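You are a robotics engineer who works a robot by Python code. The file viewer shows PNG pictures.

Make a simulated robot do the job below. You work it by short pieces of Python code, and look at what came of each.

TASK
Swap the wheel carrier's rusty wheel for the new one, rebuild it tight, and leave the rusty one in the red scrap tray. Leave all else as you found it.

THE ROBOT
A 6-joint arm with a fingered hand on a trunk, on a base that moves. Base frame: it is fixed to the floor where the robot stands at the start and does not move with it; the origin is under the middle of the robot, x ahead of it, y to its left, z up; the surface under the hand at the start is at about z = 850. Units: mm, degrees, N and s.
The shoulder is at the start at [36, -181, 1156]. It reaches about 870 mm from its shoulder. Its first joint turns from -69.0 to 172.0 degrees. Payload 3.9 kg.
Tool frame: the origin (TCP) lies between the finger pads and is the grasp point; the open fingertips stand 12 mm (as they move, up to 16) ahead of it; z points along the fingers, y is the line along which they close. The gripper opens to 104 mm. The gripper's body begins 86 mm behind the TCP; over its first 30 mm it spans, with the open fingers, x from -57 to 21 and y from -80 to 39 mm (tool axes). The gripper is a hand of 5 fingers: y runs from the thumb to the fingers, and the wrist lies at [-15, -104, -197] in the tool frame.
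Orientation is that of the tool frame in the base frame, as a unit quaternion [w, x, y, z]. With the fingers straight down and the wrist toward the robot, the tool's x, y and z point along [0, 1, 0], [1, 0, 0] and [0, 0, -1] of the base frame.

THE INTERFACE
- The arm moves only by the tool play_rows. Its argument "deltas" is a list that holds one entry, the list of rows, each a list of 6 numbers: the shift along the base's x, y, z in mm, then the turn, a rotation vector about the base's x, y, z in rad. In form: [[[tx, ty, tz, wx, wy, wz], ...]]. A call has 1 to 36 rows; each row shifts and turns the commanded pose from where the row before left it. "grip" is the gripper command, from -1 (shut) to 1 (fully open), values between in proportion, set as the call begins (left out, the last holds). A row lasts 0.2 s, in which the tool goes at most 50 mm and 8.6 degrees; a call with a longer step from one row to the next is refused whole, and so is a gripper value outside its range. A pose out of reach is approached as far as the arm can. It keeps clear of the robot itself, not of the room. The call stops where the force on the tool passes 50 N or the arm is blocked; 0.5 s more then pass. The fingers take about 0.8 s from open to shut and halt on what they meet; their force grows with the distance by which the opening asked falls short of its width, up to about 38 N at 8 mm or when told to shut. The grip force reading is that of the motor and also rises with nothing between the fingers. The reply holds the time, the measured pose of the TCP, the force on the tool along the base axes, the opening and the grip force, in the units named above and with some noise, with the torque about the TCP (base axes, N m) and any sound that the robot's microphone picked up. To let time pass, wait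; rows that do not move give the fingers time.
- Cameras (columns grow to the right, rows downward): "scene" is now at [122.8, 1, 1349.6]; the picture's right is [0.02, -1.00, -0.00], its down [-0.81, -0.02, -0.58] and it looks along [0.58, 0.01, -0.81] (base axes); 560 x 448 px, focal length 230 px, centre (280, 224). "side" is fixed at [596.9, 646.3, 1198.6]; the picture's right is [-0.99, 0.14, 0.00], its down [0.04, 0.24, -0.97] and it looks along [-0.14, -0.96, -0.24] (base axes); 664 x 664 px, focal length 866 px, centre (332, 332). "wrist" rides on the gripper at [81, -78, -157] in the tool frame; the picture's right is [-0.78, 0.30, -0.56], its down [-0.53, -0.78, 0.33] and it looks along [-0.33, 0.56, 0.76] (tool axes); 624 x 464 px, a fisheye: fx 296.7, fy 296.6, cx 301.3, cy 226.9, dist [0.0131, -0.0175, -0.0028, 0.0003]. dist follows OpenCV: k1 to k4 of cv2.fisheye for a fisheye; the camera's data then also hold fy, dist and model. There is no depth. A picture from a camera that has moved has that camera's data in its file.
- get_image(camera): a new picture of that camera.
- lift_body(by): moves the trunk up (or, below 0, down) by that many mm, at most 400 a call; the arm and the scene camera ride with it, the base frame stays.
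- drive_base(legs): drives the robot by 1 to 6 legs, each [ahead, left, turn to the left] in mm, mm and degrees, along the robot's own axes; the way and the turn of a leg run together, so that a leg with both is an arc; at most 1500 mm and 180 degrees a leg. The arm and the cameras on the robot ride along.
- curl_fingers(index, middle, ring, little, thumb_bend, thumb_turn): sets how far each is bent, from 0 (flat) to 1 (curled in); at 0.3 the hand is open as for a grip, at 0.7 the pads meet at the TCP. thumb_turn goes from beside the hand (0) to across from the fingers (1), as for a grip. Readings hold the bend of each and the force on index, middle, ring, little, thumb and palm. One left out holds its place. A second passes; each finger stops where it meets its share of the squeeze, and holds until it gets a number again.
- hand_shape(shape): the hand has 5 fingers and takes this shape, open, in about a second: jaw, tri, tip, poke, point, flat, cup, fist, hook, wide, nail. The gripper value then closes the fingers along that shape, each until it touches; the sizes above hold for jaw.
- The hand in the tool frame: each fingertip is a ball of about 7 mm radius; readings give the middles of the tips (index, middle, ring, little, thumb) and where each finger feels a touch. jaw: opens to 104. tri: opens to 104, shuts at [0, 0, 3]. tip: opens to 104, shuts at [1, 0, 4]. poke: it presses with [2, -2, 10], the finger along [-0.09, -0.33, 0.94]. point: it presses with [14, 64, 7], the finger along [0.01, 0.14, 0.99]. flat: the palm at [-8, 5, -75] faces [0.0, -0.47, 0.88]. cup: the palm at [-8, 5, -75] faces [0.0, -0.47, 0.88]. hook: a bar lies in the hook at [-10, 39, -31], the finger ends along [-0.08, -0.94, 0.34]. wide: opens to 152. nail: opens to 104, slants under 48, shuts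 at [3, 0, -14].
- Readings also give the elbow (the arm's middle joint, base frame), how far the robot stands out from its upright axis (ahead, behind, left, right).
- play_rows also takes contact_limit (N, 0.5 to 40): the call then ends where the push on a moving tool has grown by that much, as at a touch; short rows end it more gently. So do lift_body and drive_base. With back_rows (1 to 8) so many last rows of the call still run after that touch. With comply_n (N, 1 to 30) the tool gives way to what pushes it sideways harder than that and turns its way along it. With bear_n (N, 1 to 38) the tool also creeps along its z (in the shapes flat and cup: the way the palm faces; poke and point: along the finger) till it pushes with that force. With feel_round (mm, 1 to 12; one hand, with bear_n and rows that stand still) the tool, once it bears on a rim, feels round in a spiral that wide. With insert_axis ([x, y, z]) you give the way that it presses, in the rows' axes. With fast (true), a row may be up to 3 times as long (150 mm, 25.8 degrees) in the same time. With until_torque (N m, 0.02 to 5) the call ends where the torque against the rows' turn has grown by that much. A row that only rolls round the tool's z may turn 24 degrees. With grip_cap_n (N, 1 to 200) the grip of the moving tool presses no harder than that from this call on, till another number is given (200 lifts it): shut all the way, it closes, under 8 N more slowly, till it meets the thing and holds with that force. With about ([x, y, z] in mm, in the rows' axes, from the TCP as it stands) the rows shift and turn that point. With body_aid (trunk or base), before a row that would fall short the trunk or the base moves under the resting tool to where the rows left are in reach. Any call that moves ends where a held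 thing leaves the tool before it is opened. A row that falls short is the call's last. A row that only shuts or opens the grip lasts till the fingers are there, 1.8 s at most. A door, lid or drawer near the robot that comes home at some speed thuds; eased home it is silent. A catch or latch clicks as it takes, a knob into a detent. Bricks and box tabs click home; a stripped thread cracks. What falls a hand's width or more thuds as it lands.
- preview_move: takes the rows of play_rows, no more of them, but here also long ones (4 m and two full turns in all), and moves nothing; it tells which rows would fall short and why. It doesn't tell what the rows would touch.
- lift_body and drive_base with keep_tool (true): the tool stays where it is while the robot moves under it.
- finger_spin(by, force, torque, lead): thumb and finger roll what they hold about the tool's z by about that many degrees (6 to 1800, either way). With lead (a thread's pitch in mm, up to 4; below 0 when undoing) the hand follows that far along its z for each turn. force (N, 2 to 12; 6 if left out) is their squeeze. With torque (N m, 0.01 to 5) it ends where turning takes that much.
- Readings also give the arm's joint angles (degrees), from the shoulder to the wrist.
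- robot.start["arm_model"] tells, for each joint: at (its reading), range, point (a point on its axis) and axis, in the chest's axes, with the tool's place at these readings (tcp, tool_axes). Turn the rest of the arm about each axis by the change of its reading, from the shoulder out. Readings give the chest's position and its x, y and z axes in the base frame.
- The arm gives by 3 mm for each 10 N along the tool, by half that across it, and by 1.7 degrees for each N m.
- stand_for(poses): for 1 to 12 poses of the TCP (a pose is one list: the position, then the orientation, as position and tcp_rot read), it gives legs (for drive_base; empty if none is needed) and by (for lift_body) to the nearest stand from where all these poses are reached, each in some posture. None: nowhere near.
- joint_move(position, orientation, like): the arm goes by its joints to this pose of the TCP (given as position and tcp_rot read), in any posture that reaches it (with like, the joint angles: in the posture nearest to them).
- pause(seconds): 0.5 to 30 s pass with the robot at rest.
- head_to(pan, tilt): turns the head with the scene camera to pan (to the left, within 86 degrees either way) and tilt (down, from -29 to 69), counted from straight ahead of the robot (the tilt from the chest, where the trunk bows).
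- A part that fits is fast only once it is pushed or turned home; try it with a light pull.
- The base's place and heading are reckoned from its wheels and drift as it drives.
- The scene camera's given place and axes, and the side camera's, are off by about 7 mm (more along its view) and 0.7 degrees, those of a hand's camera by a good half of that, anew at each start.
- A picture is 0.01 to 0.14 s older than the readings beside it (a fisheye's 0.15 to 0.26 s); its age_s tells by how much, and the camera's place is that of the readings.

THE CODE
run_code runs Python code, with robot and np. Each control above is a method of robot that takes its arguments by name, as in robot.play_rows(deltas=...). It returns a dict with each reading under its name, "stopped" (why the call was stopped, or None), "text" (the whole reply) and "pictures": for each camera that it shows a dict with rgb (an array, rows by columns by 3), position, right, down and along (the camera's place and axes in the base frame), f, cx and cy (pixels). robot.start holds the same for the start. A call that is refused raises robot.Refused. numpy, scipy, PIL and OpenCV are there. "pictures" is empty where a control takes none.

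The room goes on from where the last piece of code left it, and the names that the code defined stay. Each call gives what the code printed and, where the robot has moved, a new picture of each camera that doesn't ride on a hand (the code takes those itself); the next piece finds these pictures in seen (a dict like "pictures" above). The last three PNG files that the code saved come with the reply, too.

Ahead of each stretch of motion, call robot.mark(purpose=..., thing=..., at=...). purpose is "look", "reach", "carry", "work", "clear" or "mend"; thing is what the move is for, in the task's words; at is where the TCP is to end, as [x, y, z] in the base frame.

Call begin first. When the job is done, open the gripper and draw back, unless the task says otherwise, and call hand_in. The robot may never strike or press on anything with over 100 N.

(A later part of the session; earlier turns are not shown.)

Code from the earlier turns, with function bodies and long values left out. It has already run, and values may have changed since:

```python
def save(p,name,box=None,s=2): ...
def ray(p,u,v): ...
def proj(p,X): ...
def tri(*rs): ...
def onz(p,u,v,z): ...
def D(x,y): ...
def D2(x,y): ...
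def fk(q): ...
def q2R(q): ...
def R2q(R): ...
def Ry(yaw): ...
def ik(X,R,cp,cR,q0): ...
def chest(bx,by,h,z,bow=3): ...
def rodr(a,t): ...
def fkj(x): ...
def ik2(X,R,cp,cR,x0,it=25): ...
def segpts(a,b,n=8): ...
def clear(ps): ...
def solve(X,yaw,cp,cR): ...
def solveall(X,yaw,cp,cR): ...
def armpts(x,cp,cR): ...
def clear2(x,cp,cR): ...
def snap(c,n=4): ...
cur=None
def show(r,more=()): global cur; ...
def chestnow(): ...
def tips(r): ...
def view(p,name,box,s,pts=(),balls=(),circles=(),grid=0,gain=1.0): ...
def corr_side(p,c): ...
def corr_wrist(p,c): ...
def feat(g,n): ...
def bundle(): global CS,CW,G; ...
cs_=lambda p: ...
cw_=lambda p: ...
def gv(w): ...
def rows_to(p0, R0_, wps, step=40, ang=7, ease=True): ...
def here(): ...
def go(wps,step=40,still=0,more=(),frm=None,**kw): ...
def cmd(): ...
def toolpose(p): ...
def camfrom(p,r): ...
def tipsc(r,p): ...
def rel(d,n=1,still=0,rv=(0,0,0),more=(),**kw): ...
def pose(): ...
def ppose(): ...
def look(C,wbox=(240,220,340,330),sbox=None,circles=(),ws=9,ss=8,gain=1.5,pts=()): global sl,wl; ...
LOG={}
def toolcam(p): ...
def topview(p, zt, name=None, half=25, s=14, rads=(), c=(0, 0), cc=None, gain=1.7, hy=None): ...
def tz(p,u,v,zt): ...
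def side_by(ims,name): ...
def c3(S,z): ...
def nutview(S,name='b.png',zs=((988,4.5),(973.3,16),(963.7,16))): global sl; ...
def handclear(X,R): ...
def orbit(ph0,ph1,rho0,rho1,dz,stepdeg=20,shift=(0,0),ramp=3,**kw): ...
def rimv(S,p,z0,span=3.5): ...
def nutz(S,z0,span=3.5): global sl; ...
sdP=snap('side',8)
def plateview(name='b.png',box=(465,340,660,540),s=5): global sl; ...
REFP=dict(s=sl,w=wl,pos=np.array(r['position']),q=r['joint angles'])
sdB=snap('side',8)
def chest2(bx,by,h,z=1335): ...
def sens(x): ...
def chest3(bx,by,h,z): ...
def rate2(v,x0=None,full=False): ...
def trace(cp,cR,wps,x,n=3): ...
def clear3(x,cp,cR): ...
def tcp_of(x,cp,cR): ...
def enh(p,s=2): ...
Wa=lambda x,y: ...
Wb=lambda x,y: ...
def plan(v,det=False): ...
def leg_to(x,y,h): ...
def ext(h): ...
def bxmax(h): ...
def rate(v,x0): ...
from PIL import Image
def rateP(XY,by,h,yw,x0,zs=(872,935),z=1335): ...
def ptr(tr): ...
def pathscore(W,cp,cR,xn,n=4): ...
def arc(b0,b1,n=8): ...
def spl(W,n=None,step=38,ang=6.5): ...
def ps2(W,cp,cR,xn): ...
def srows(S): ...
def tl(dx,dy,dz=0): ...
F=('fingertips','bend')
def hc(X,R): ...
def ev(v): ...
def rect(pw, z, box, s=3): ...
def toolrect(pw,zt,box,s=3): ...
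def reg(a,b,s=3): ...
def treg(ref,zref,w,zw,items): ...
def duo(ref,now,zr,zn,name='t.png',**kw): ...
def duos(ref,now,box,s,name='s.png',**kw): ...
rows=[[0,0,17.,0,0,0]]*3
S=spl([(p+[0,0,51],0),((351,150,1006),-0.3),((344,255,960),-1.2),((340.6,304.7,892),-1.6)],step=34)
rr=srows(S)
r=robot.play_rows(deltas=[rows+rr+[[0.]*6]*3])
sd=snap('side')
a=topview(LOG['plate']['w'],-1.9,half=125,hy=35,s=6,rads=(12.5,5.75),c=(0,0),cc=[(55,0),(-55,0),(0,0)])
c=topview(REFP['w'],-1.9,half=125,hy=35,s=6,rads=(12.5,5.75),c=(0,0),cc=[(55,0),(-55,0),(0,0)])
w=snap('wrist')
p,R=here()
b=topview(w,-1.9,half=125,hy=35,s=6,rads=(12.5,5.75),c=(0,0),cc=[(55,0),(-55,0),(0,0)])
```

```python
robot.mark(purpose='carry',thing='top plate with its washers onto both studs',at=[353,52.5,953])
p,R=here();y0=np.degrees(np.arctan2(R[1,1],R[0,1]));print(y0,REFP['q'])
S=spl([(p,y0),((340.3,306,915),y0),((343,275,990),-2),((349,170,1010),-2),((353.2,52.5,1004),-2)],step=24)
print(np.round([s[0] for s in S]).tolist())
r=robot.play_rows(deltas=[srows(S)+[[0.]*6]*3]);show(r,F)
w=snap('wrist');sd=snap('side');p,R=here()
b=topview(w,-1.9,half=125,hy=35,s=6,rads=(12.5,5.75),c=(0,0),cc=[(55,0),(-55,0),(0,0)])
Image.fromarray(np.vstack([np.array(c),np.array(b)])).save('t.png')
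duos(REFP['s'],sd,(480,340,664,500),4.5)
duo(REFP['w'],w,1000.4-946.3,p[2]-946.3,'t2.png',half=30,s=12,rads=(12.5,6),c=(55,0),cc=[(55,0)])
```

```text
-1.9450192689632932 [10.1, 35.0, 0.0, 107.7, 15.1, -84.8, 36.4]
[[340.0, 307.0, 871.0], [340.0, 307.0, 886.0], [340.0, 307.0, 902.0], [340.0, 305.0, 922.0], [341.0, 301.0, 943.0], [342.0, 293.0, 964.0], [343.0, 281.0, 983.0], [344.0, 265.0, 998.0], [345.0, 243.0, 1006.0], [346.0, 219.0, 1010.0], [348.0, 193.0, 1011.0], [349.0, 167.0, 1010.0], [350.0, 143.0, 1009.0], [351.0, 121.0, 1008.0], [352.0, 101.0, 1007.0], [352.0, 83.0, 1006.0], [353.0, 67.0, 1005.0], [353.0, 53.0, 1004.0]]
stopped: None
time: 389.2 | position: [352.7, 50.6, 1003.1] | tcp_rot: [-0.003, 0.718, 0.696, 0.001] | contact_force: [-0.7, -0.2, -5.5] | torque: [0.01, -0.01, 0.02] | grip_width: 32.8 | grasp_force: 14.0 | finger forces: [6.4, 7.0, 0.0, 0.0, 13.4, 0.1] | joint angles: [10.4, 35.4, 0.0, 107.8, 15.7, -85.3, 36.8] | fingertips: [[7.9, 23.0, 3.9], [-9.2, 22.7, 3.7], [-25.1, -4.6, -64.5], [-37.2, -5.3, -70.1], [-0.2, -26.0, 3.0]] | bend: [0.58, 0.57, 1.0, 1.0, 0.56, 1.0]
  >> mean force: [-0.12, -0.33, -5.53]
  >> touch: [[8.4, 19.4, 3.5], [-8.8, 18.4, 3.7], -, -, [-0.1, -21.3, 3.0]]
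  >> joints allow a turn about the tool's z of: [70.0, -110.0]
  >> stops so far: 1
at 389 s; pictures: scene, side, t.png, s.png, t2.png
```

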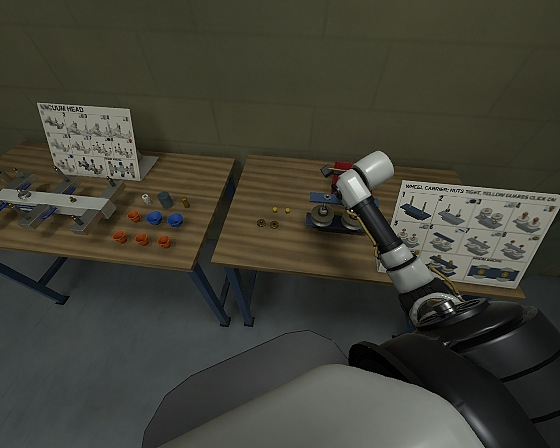

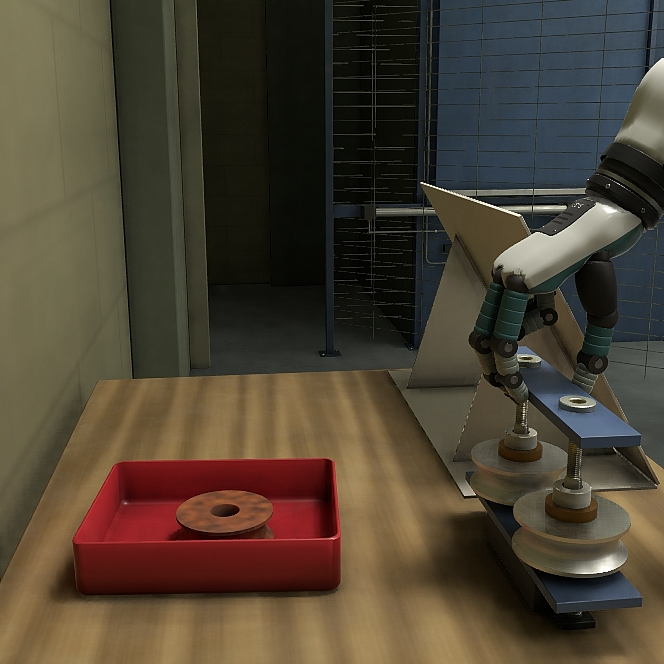

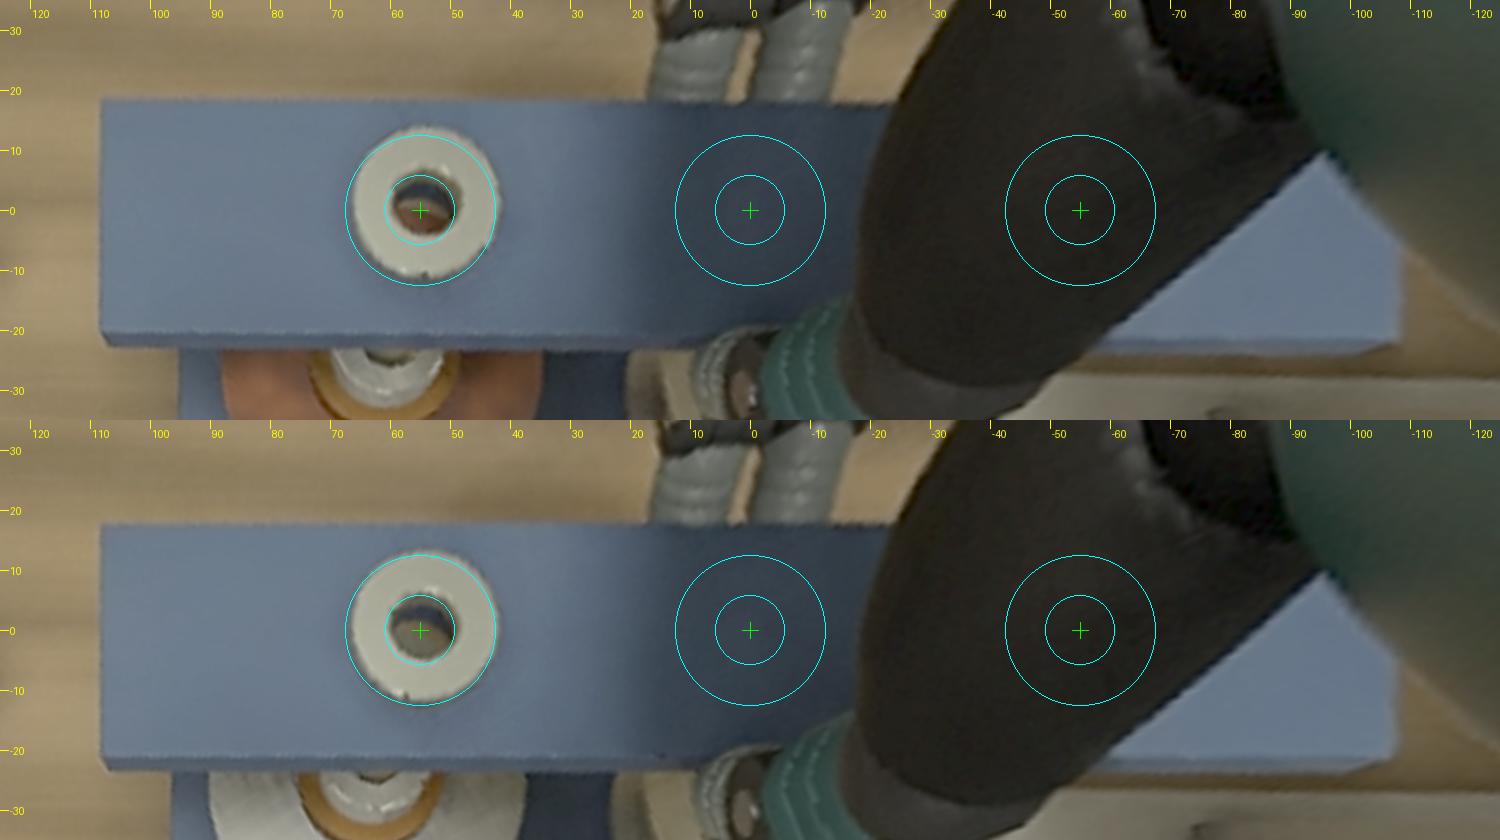

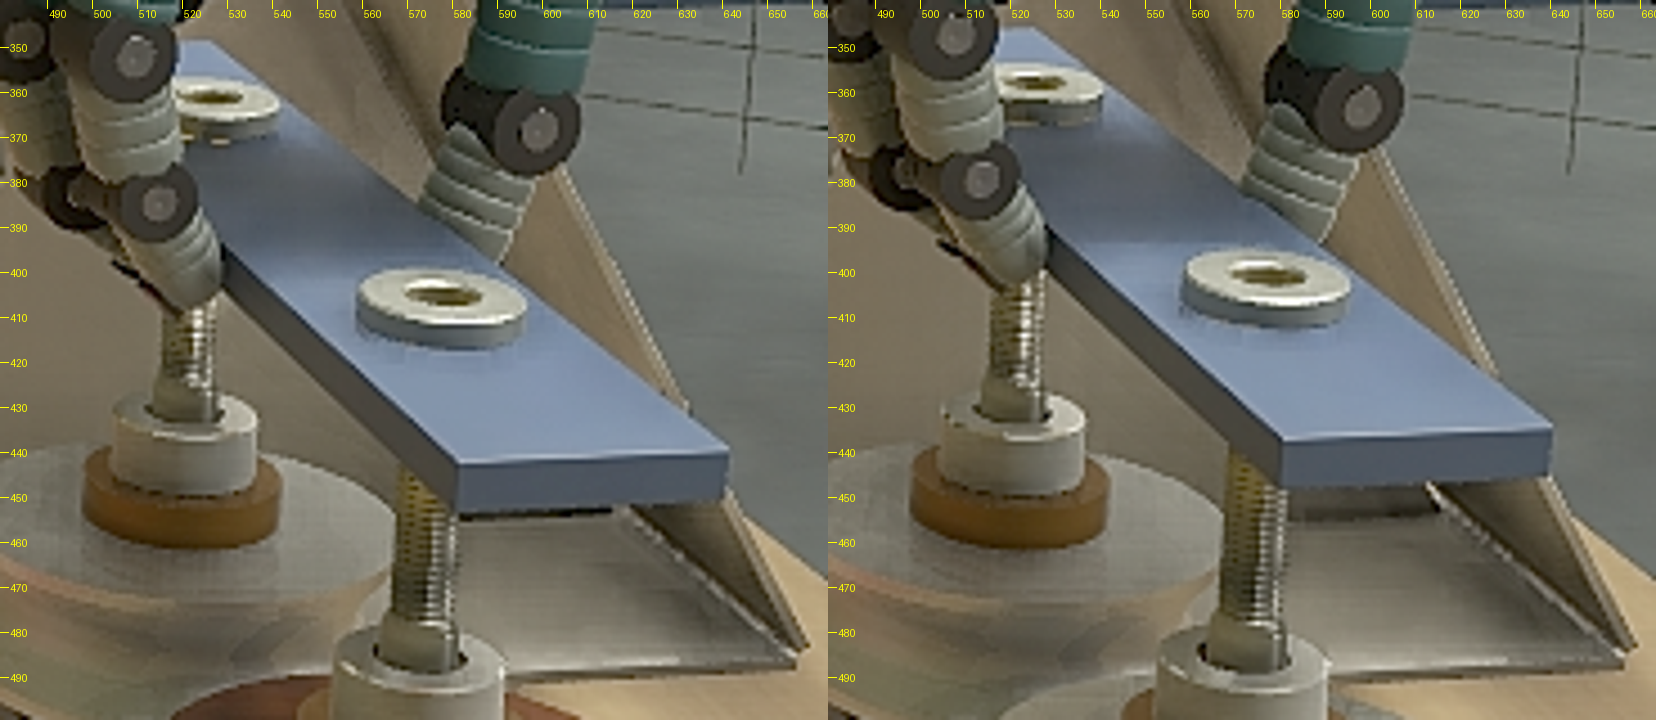

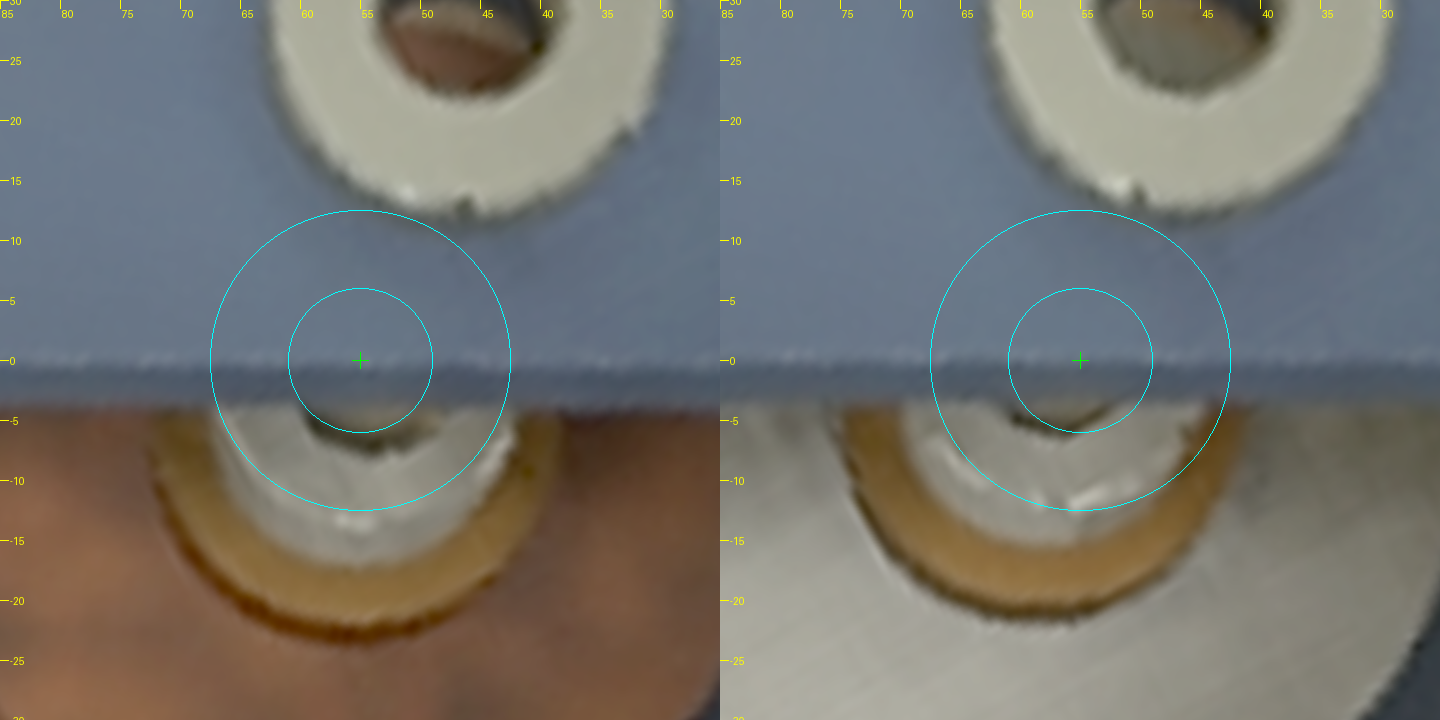

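```python
rel((0.4,1.9,-4.5),2,still=3)
w=snap('wrist');sd=snap('side');p,R=here()
duos(REFP['s'],sd,(500,345,610,470),7)
duo(REFP['w'],w,1000.4-946.3,p[2]-946.3,'t2.png',half=30,s=12,rads=(12.5,6),c=(55,0),cc=[(55,-1.2)])
duo(REFP['w'],w,1000.4-889,p[2]-889,'t.png',half=60,s=6,rads=(12.5,6),c=(65,-10),cc=[(55,-1.2)])
```

```text
stopped: None
time: 390.3 | position: [353.6, 51.5, 998.8] | tcp_rot: [-0.003, 0.718, 0.696, 0.001] | contact_force: [0.3, -0.3, -4.8] | torque: [0.0, 0.02, 0.06] | grip_width: 32.8 | grasp_force: 14.1 | finger forces: [6.4, 7.0, 0.1, 0.0, 13.4, 0.1] | joint angles: [10.6, 34.6, 0.0, 107.2, 14.9, -85.0, 36.4]
  >> mean force: [-0.04, 0.25, -5.85]
  >> touch: [[8.1, 19.4, 4.9], [-9.2, 18.8, 4.2], -, -, [-0.1, -21.2, 3.1]]
  >> joints allow a turn about the tool's z of: [80.0, -120.0]
  >> stops so far: 1
at 390 s; pictures: scene, side, s.png, t2.png, t.png
```

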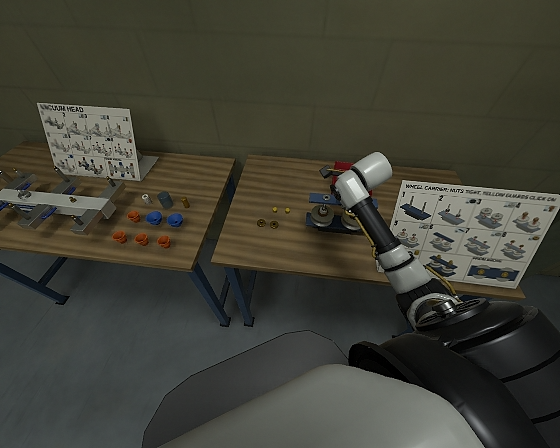

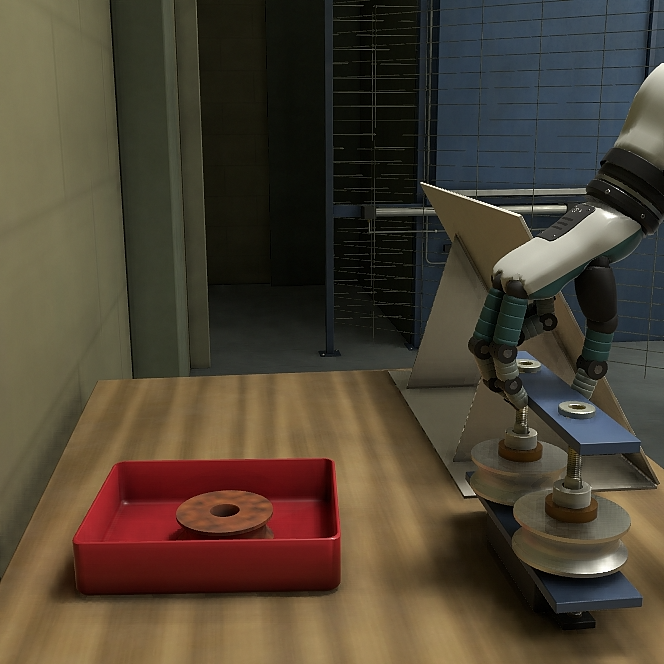

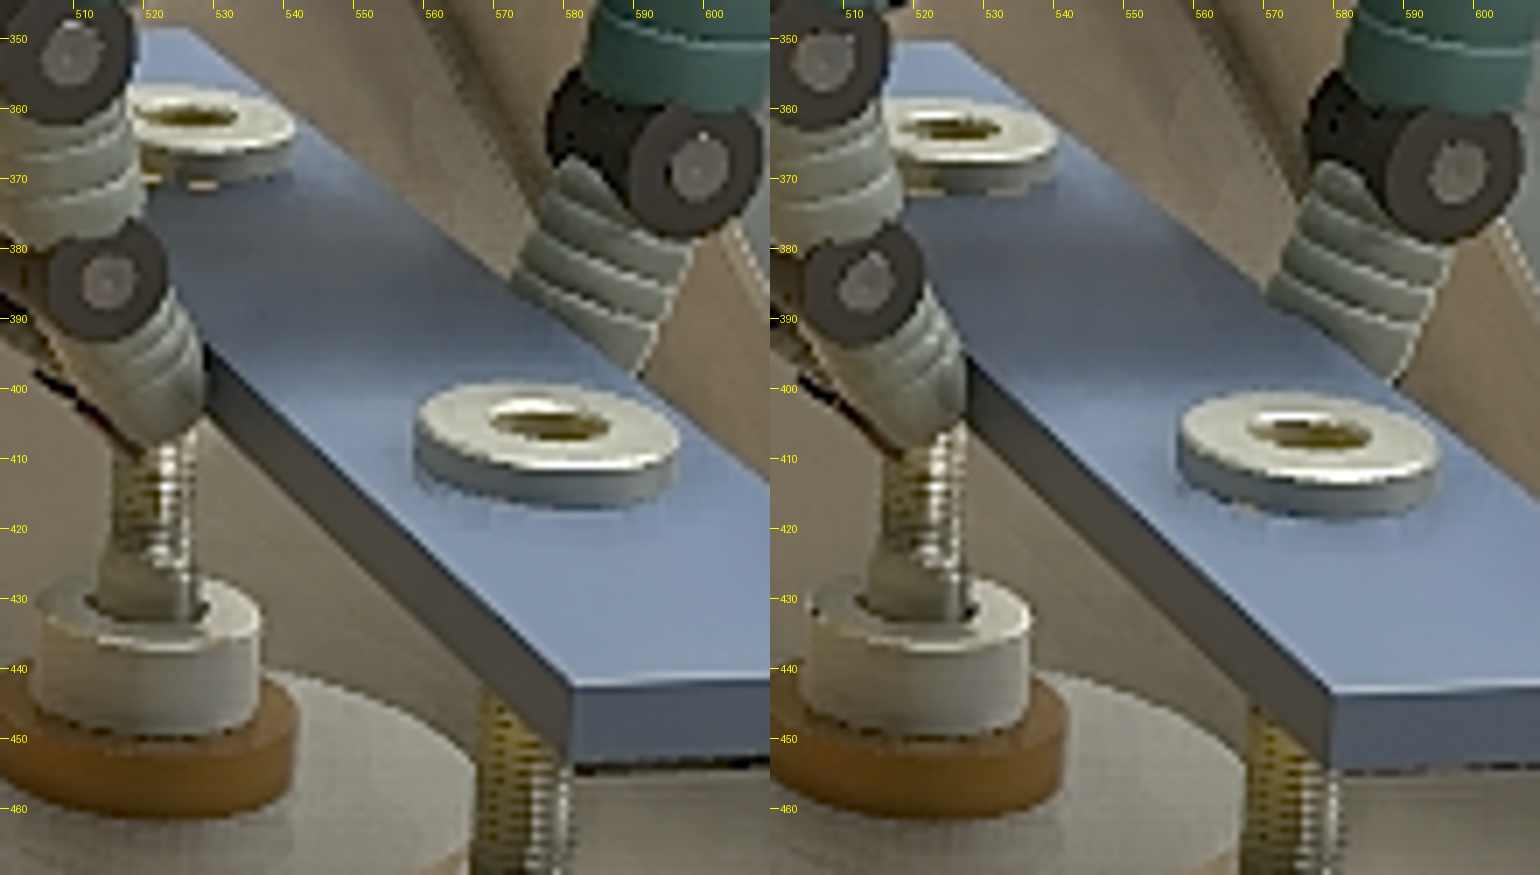

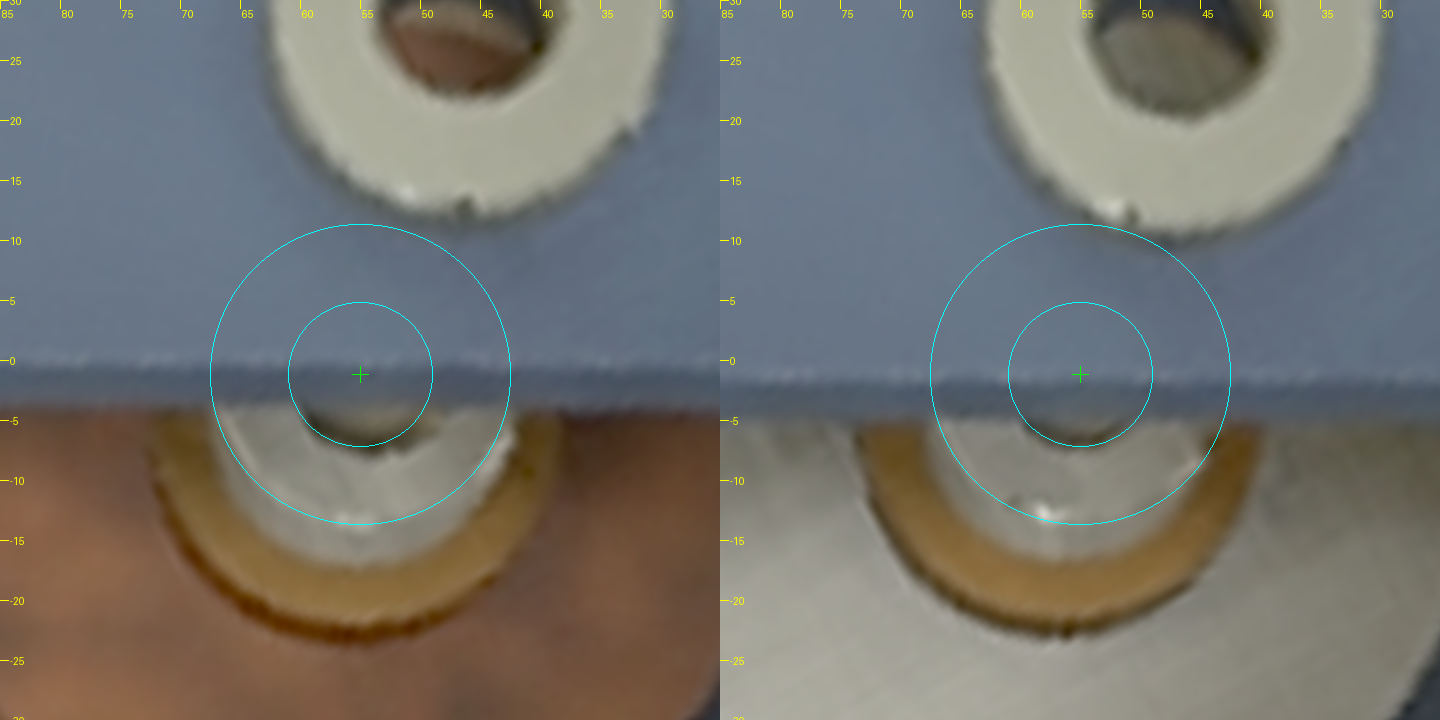

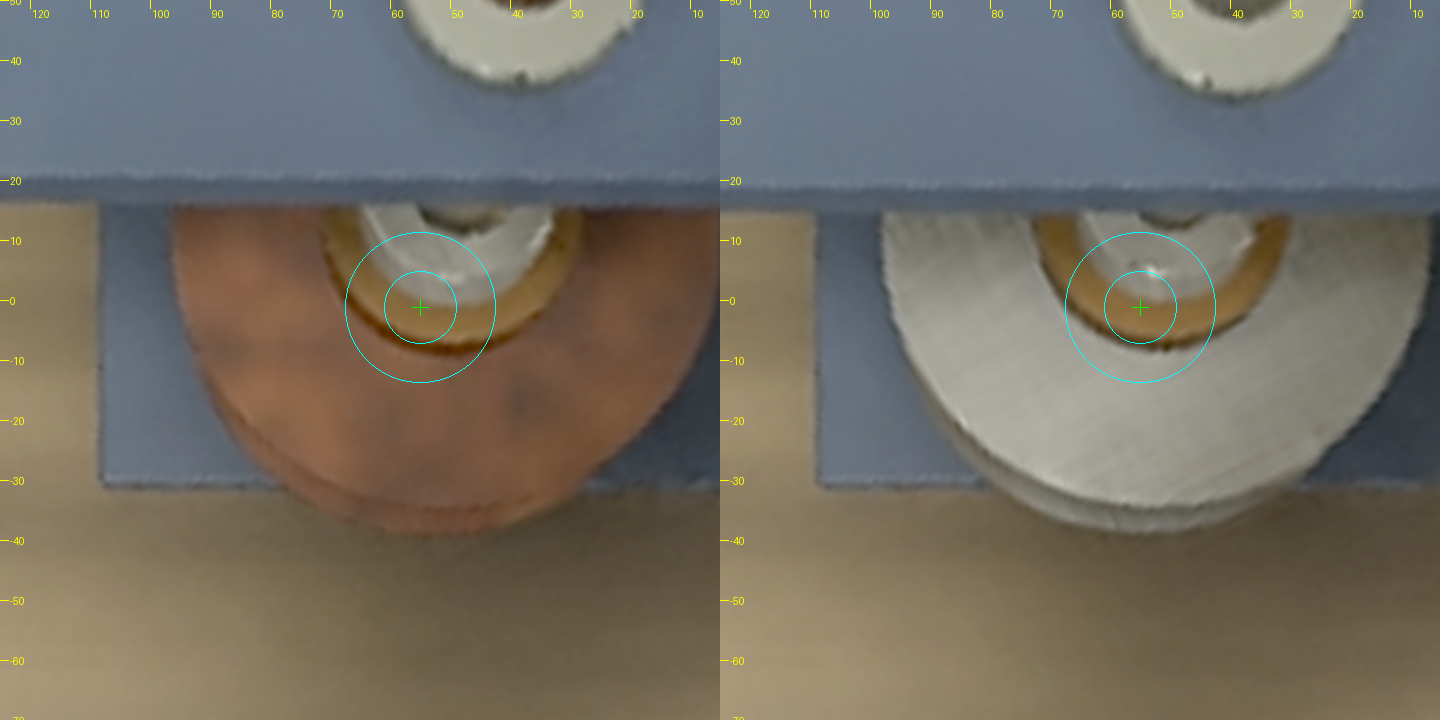

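```python
rows=[[-0.15,0.25,-2.,0,0,0]]*2+[[0,0,-2.5,0,0,0]]*7+[[0.]*6]*2
show(robot.play_rows(deltas=[rows],contact_limit=3))
w=snap('wrist');sd=snap('side');p,R=here()
view(cs_(sd),'s.png',(490,350,660,500),7,gain=1.5,grid=10)
topview(w,-1.9,'t.png',half=125,hy=35,s=6,rads=(12.5,5.75),c=(0,0),cc=[(55,0),(-55,0),(0,0)])
```

```text
stopped: None
time: 392.8 | position: [353.4, 53.8, 978.6] | tcp_rot: [-0.003, 0.718, 0.696, 0.001] | contact_force: [0.4, -0.5, -5.0] | torque: [0.0, 0.03, -0.01] | grip_width: 32.8 | grasp_force: 14.3 | finger forces: [6.5, 6.8, 0.0, 0.0, 13.3, 0.1] | joint angles: [9.3, 32.8, 0.0, 105.2, 13.0, -81.9, 35.8]
  >> mean force: [0.1, -0.11, -5.82]
  >> touch: [[7.8, 19.2, 4.0], [-9.0, 19.0, 4.1], -, -, [0.0, -21.1, 2.6]]
  >> joints allow a turn about the tool's z of: [80.0, -120.0]
  >> stops so far: 1
at 393 s; pictures: scene, side, s.png, t.png
```

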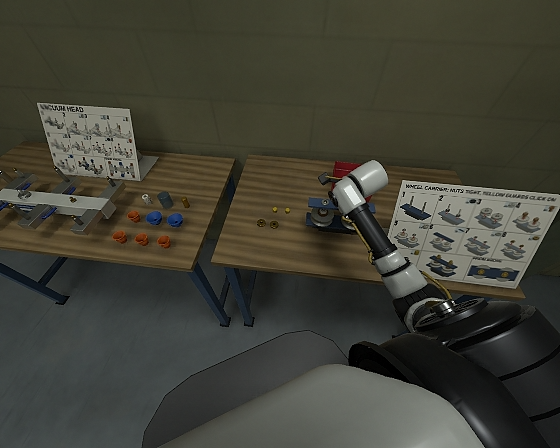

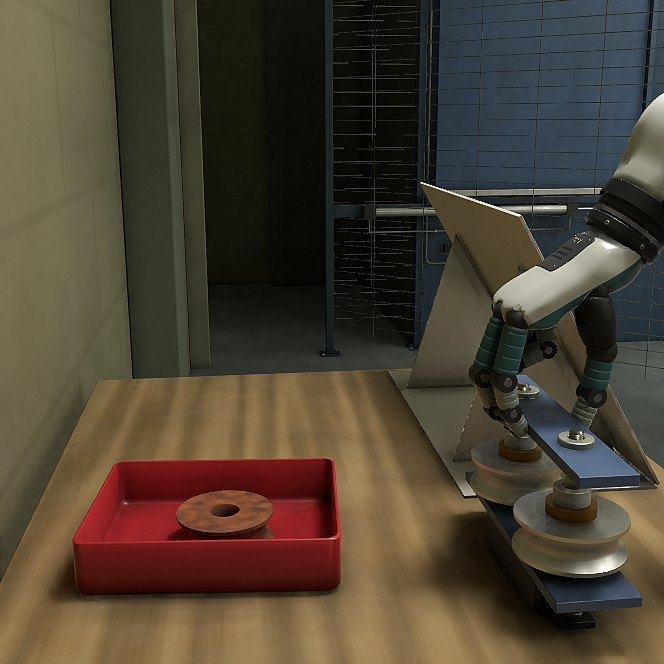

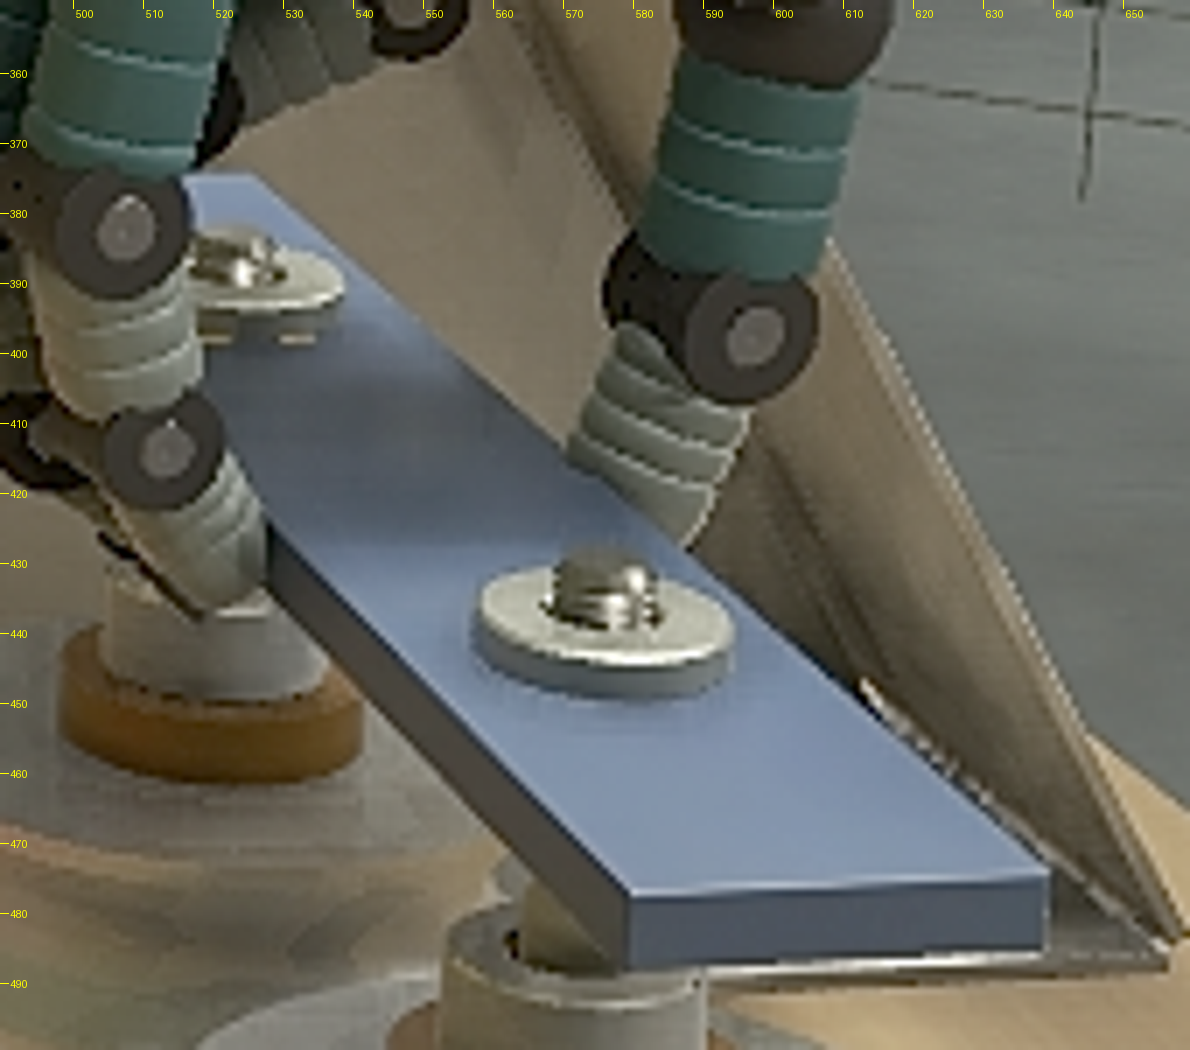

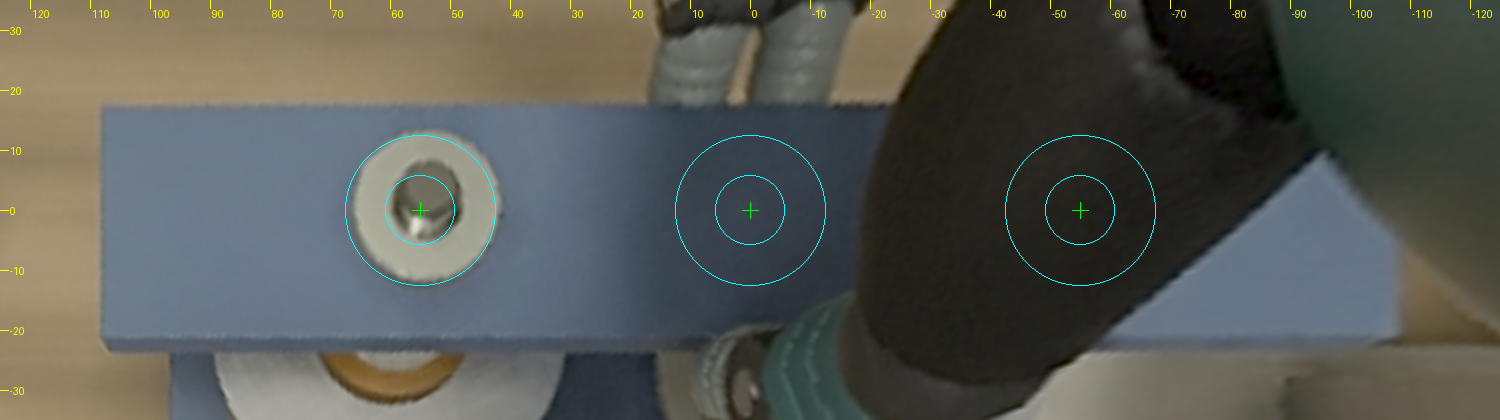

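```python
rows=[[0,-0.05,-4.,0,0,0]]*4+[[0,0,-2.,0,0,0]]*8
show(robot.play_rows(deltas=[rows],contact_limit=5))
w=snap('wrist');sd=snap('side');p,R=here()
duos(sdP,sd,(490,375,660,545),4.5)
```

```text
stopped: stopped in row 12: the force on the tool changed by as much as was asked; the commanded pose now lies on the row's line, as far along as the tool got
time: 395.7 | position: [351.9, 53.5, 953.2] | tcp_rot: [-0.003, 0.718, 0.696, 0.001] | contact_force: [-0.2, 0.0, -3.3] | torque: [-0.01, 0.02, -0.02] | grip_width: 32.4 | grasp_force: 13.6 | finger forces: [6.5, 7.3, 0.0, 0.0, 13.9, 0.0] | joint angles: [8.2, 31.1, 0.0, 102.4, 11.4, -78.2, 35.2]
  >> touch: [[7.9, 18.5, 3.8], [-8.9, 18.9, 4.3], -, -, [0.5, -21.2, 3.4]]
  >> joints allow a turn about the tool's z of: [90.0, -140.0]
  >> stops so far: 1
  >> stopped in row 12: the force on the tool changed by as much as was asked; the commanded pose now lies on the row's line, as far along as the tool got
at 396 s; pictures: scene, side, s.png
```

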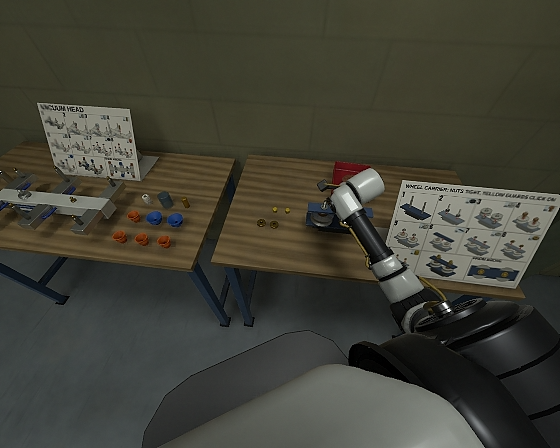

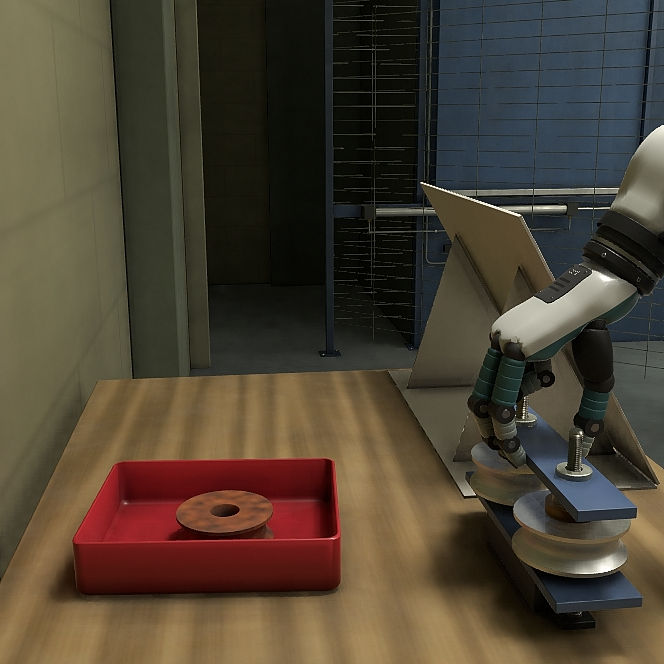

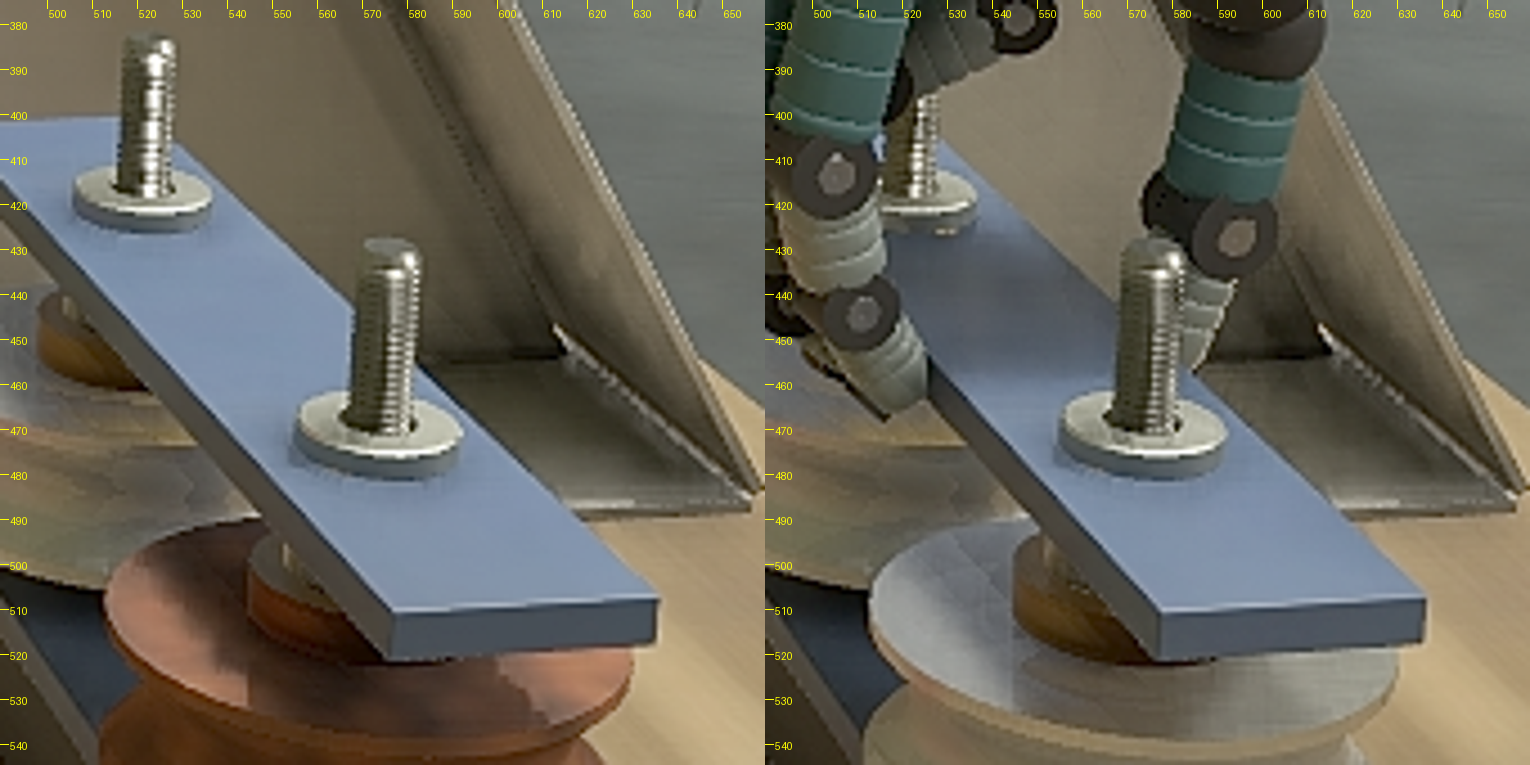

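```python
print({k:(list(v.keys()) if isinstance(v,dict) else type(v)) for k,v in LOG.items()})
robot.mark(purpose='clear',thing='top plate on the studs',at=[352,54,1004])
rel((0,0,-0.3),1,still=1,grip=gv(58))
p,R=here()
robot.mark(purpose='reach',thing='knurled nut for the right stud',at=[337,280,863])
S=spl([(p+[0,0,51],-1.8),((351,110,1010),-1.5),((345,215,985),-0.7),((337.2,280.3,915),0)],step=36)
rr=srows(S);rr[0]=list(np.array(rr[0])-np.array([0,0,51,0,0,0.]))
r=robot.play_rows(deltas=[[[0,0,17.,0,0,0]]*3+rr]);show(r)
show(robot.hand_shape(shape='tip'),F)
w=snap('wrist');sd=snap('side');p,R=here();sdP2=sd
topview(w,p[2]-865,'t.png',half=70,hy=40,s=9,rads=(16,5),c=(20,0),cc=[(0,0)])
duos(sdP,sd,(490,375,660,545),4.5)
```

```text
{'gL': ['pos', 'w'], 'gR': ['pos', 'w'], 'nL': ['pos', 'w'], 'nR': ['pos', 'w'], 'plate': ['pos', 'w'], 'sp': ['pos', 'w'], 'rusty': <class 'tuple'>, 'bush': <class 'tuple'>}
stopped: None
time: 397.2 | position: [350.8, 53.4, 953.3] | tcp_rot: [-0.003, 0.718, 0.696, 0.001] | contact_force: [0.5, -0.8, 0.0] | torque: [-0.04, 0.01, -0.01] | grip_width: 58.1 | grasp_force: 0.0 | finger forces: [0.0, 0.0, 0.0, 0.1, 0.0, 0.0] | joint angles: [8.1, 31.1, 0.0, 102.3, 11.4, -78.0, 35.2]
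  >> joints allow a turn about the tool's z of: [90.0, -140.0]
  >> stops so far: 1
stopped: None
time: 400.0 | position: [338.9, 281.0, 912.7] | tcp_rot: [0.003, 0.709, 0.706, 0.0] | contact_force: [-0.3, 0.5, 0.4] | torque: [0.01, 0.0, 0.0] | grip_width: 58.3 | grasp_force: 0.0 | finger forces: [0.0, 0.1, 0.0, 0.1, 0.1, 0.1] | joint angles: [23.6, -7.6, 0.0, 80.7, -25.6, -71.7, 29.8]
  >> joints allow a turn about the tool's z of: [90.0, -120.0]
  >> stops so far: 1
stopped: None
time: 400.9 | position: [336.8, 281.5, 914.5] | tcp_rot: [0.003, 0.709, 0.706, 0.0] | contact_force: [-0.2, 0.2, 0.2] | torque: [0.0, 0.0, 0.02] | grip_width: 104.1 | grasp_force: 0.1 | finger forces: [0.0, 0.0, 0.0, 0.0, 0.0, 0.0] | joint angles: [23.5, -7.7, 0.0, 80.9, -25.6, -71.7, 29.8] | fingertips: [[1.0, 57.7, 1.4], [-9.2, -3.9, -43.3], [-24.4, -7.3, -56.2], [-37.4, -7.1, -62.3], [0.8, -59.9, 2.1]] | bend: [0.3, 0.91, 0.95, 0.96, 0.29, 0.97]
  >> stops so far: 1
at 401 s; pictures: scene, side, t.png, s.png
```

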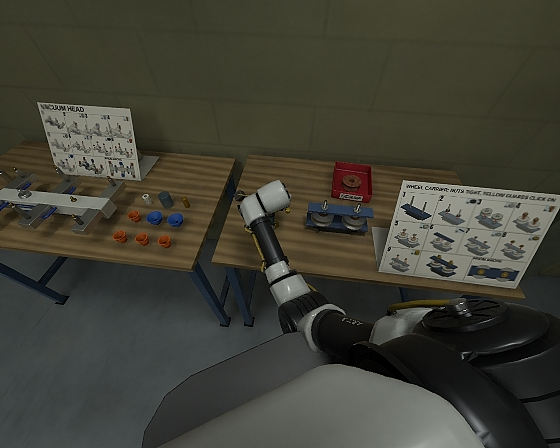

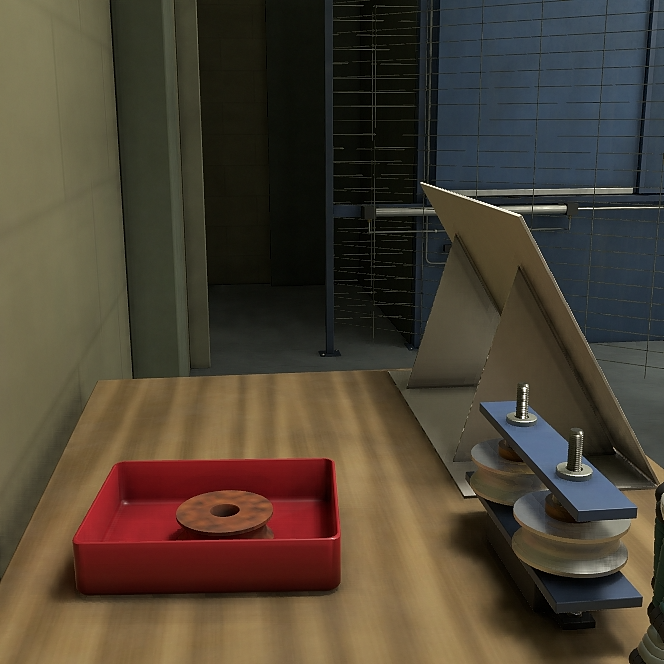

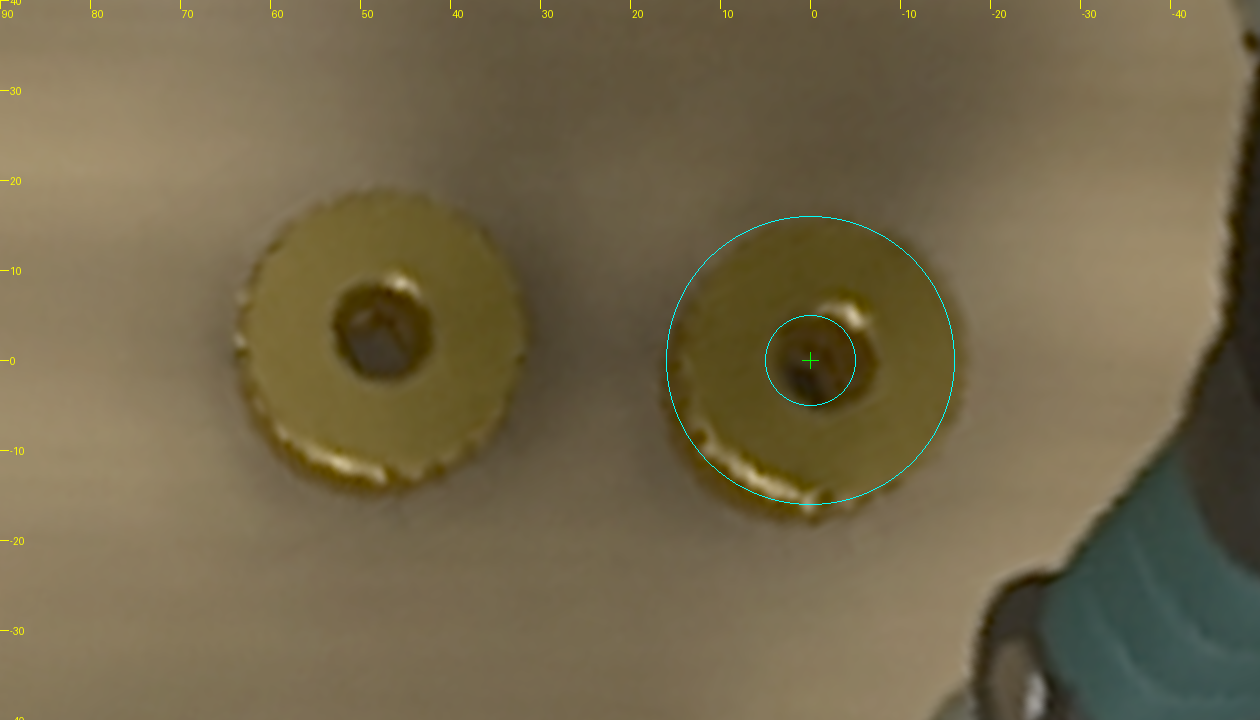

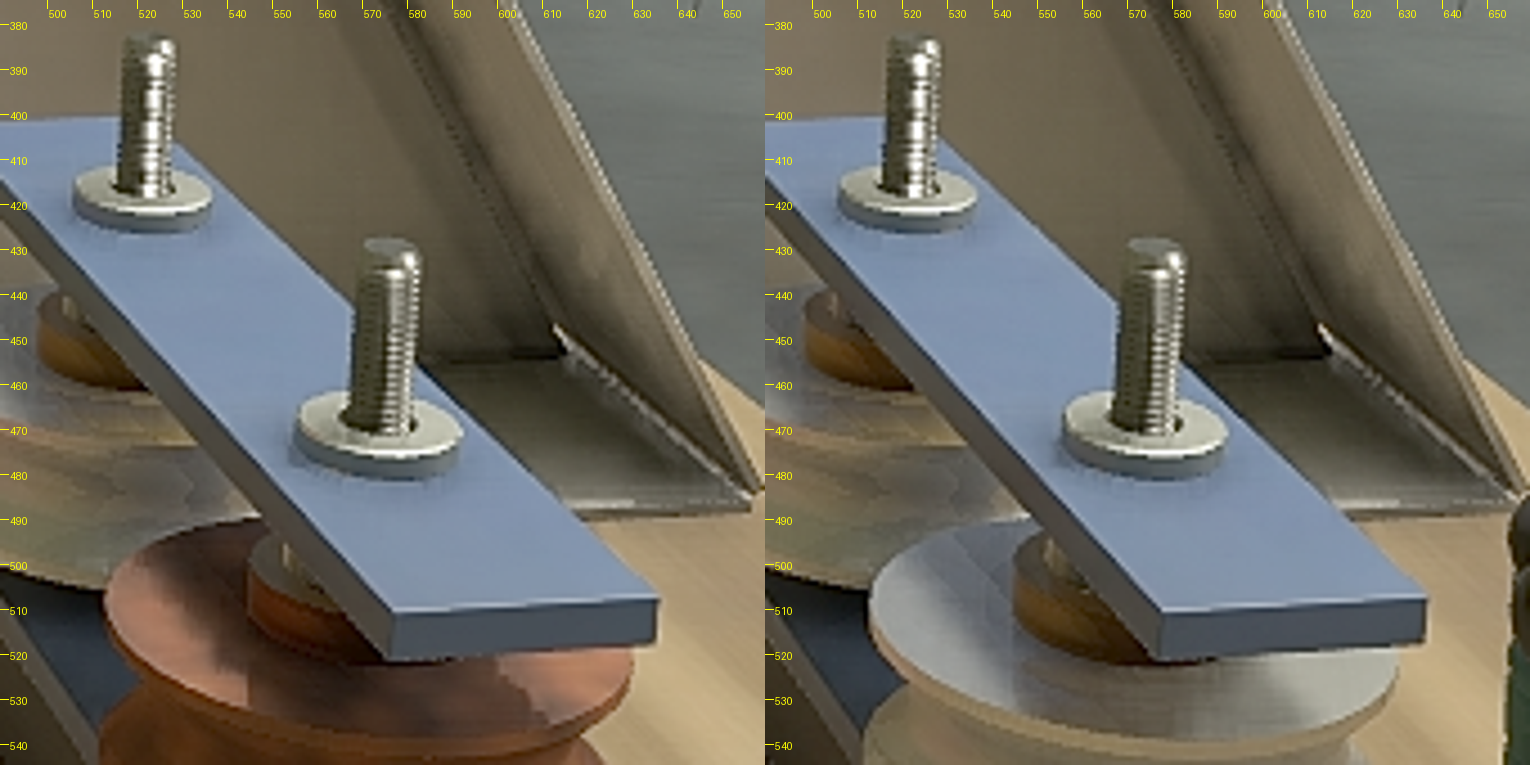

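```python
rel(tl(-2.0,0.8,-49.5),5,still=2,grip=gv(46),more=F)
w=snap('wrist');p,R=here();ft=np.array(cur['fingertips']);mid=(ft[0]+ft[4])/2;print(mid,LOG['nR']['pos'])
duo(LOG['nR']['w'],w,LOG['nR']['pos'][2]-865.5,p[2]-865.5,half=32,s=11,rads=(16,5.5),c=(0,0),cc=[tuple(mid[:2])])
```

```text
stopped: None
time: 402.6 | position: [339.4, 278.2, 866.2] | tcp_rot: [0.002, 0.709, 0.706, 0.0] | contact_force: [-0.2, 0.1, -0.8] | torque: [0.03, 0.0, -0.02] | grip_width: 45.3 | grasp_force: 0.0 | finger forces: [0.1, 0.1, 0.0, 0.0, 0.0, 0.0] | joint angles: [22.3, -6.4, 0.0, 73.4, -25.8, -63.9, 33.5] | fingertips: [[-0.2, 29.7, 4.5], [-8.8, -4.9, -46.9], [-24.9, -7.1, -55.0], [-36.2, -7.6, -62.4], [0.4, -30.9, 3.3]] | bend: [0.52, 0.93, 0.95, 0.96, 0.53, 1.0]
  >> mean force: [-0.36, -0.22, -0.15]
  >> joints allow a turn about the tool's z of: [70.0, -110.0]
  >> stops so far: 1
[ 0.1 -0.6  3.9] [336.1 283.3 863.5]
at 403 s; pictures: scene, side, t.png
```

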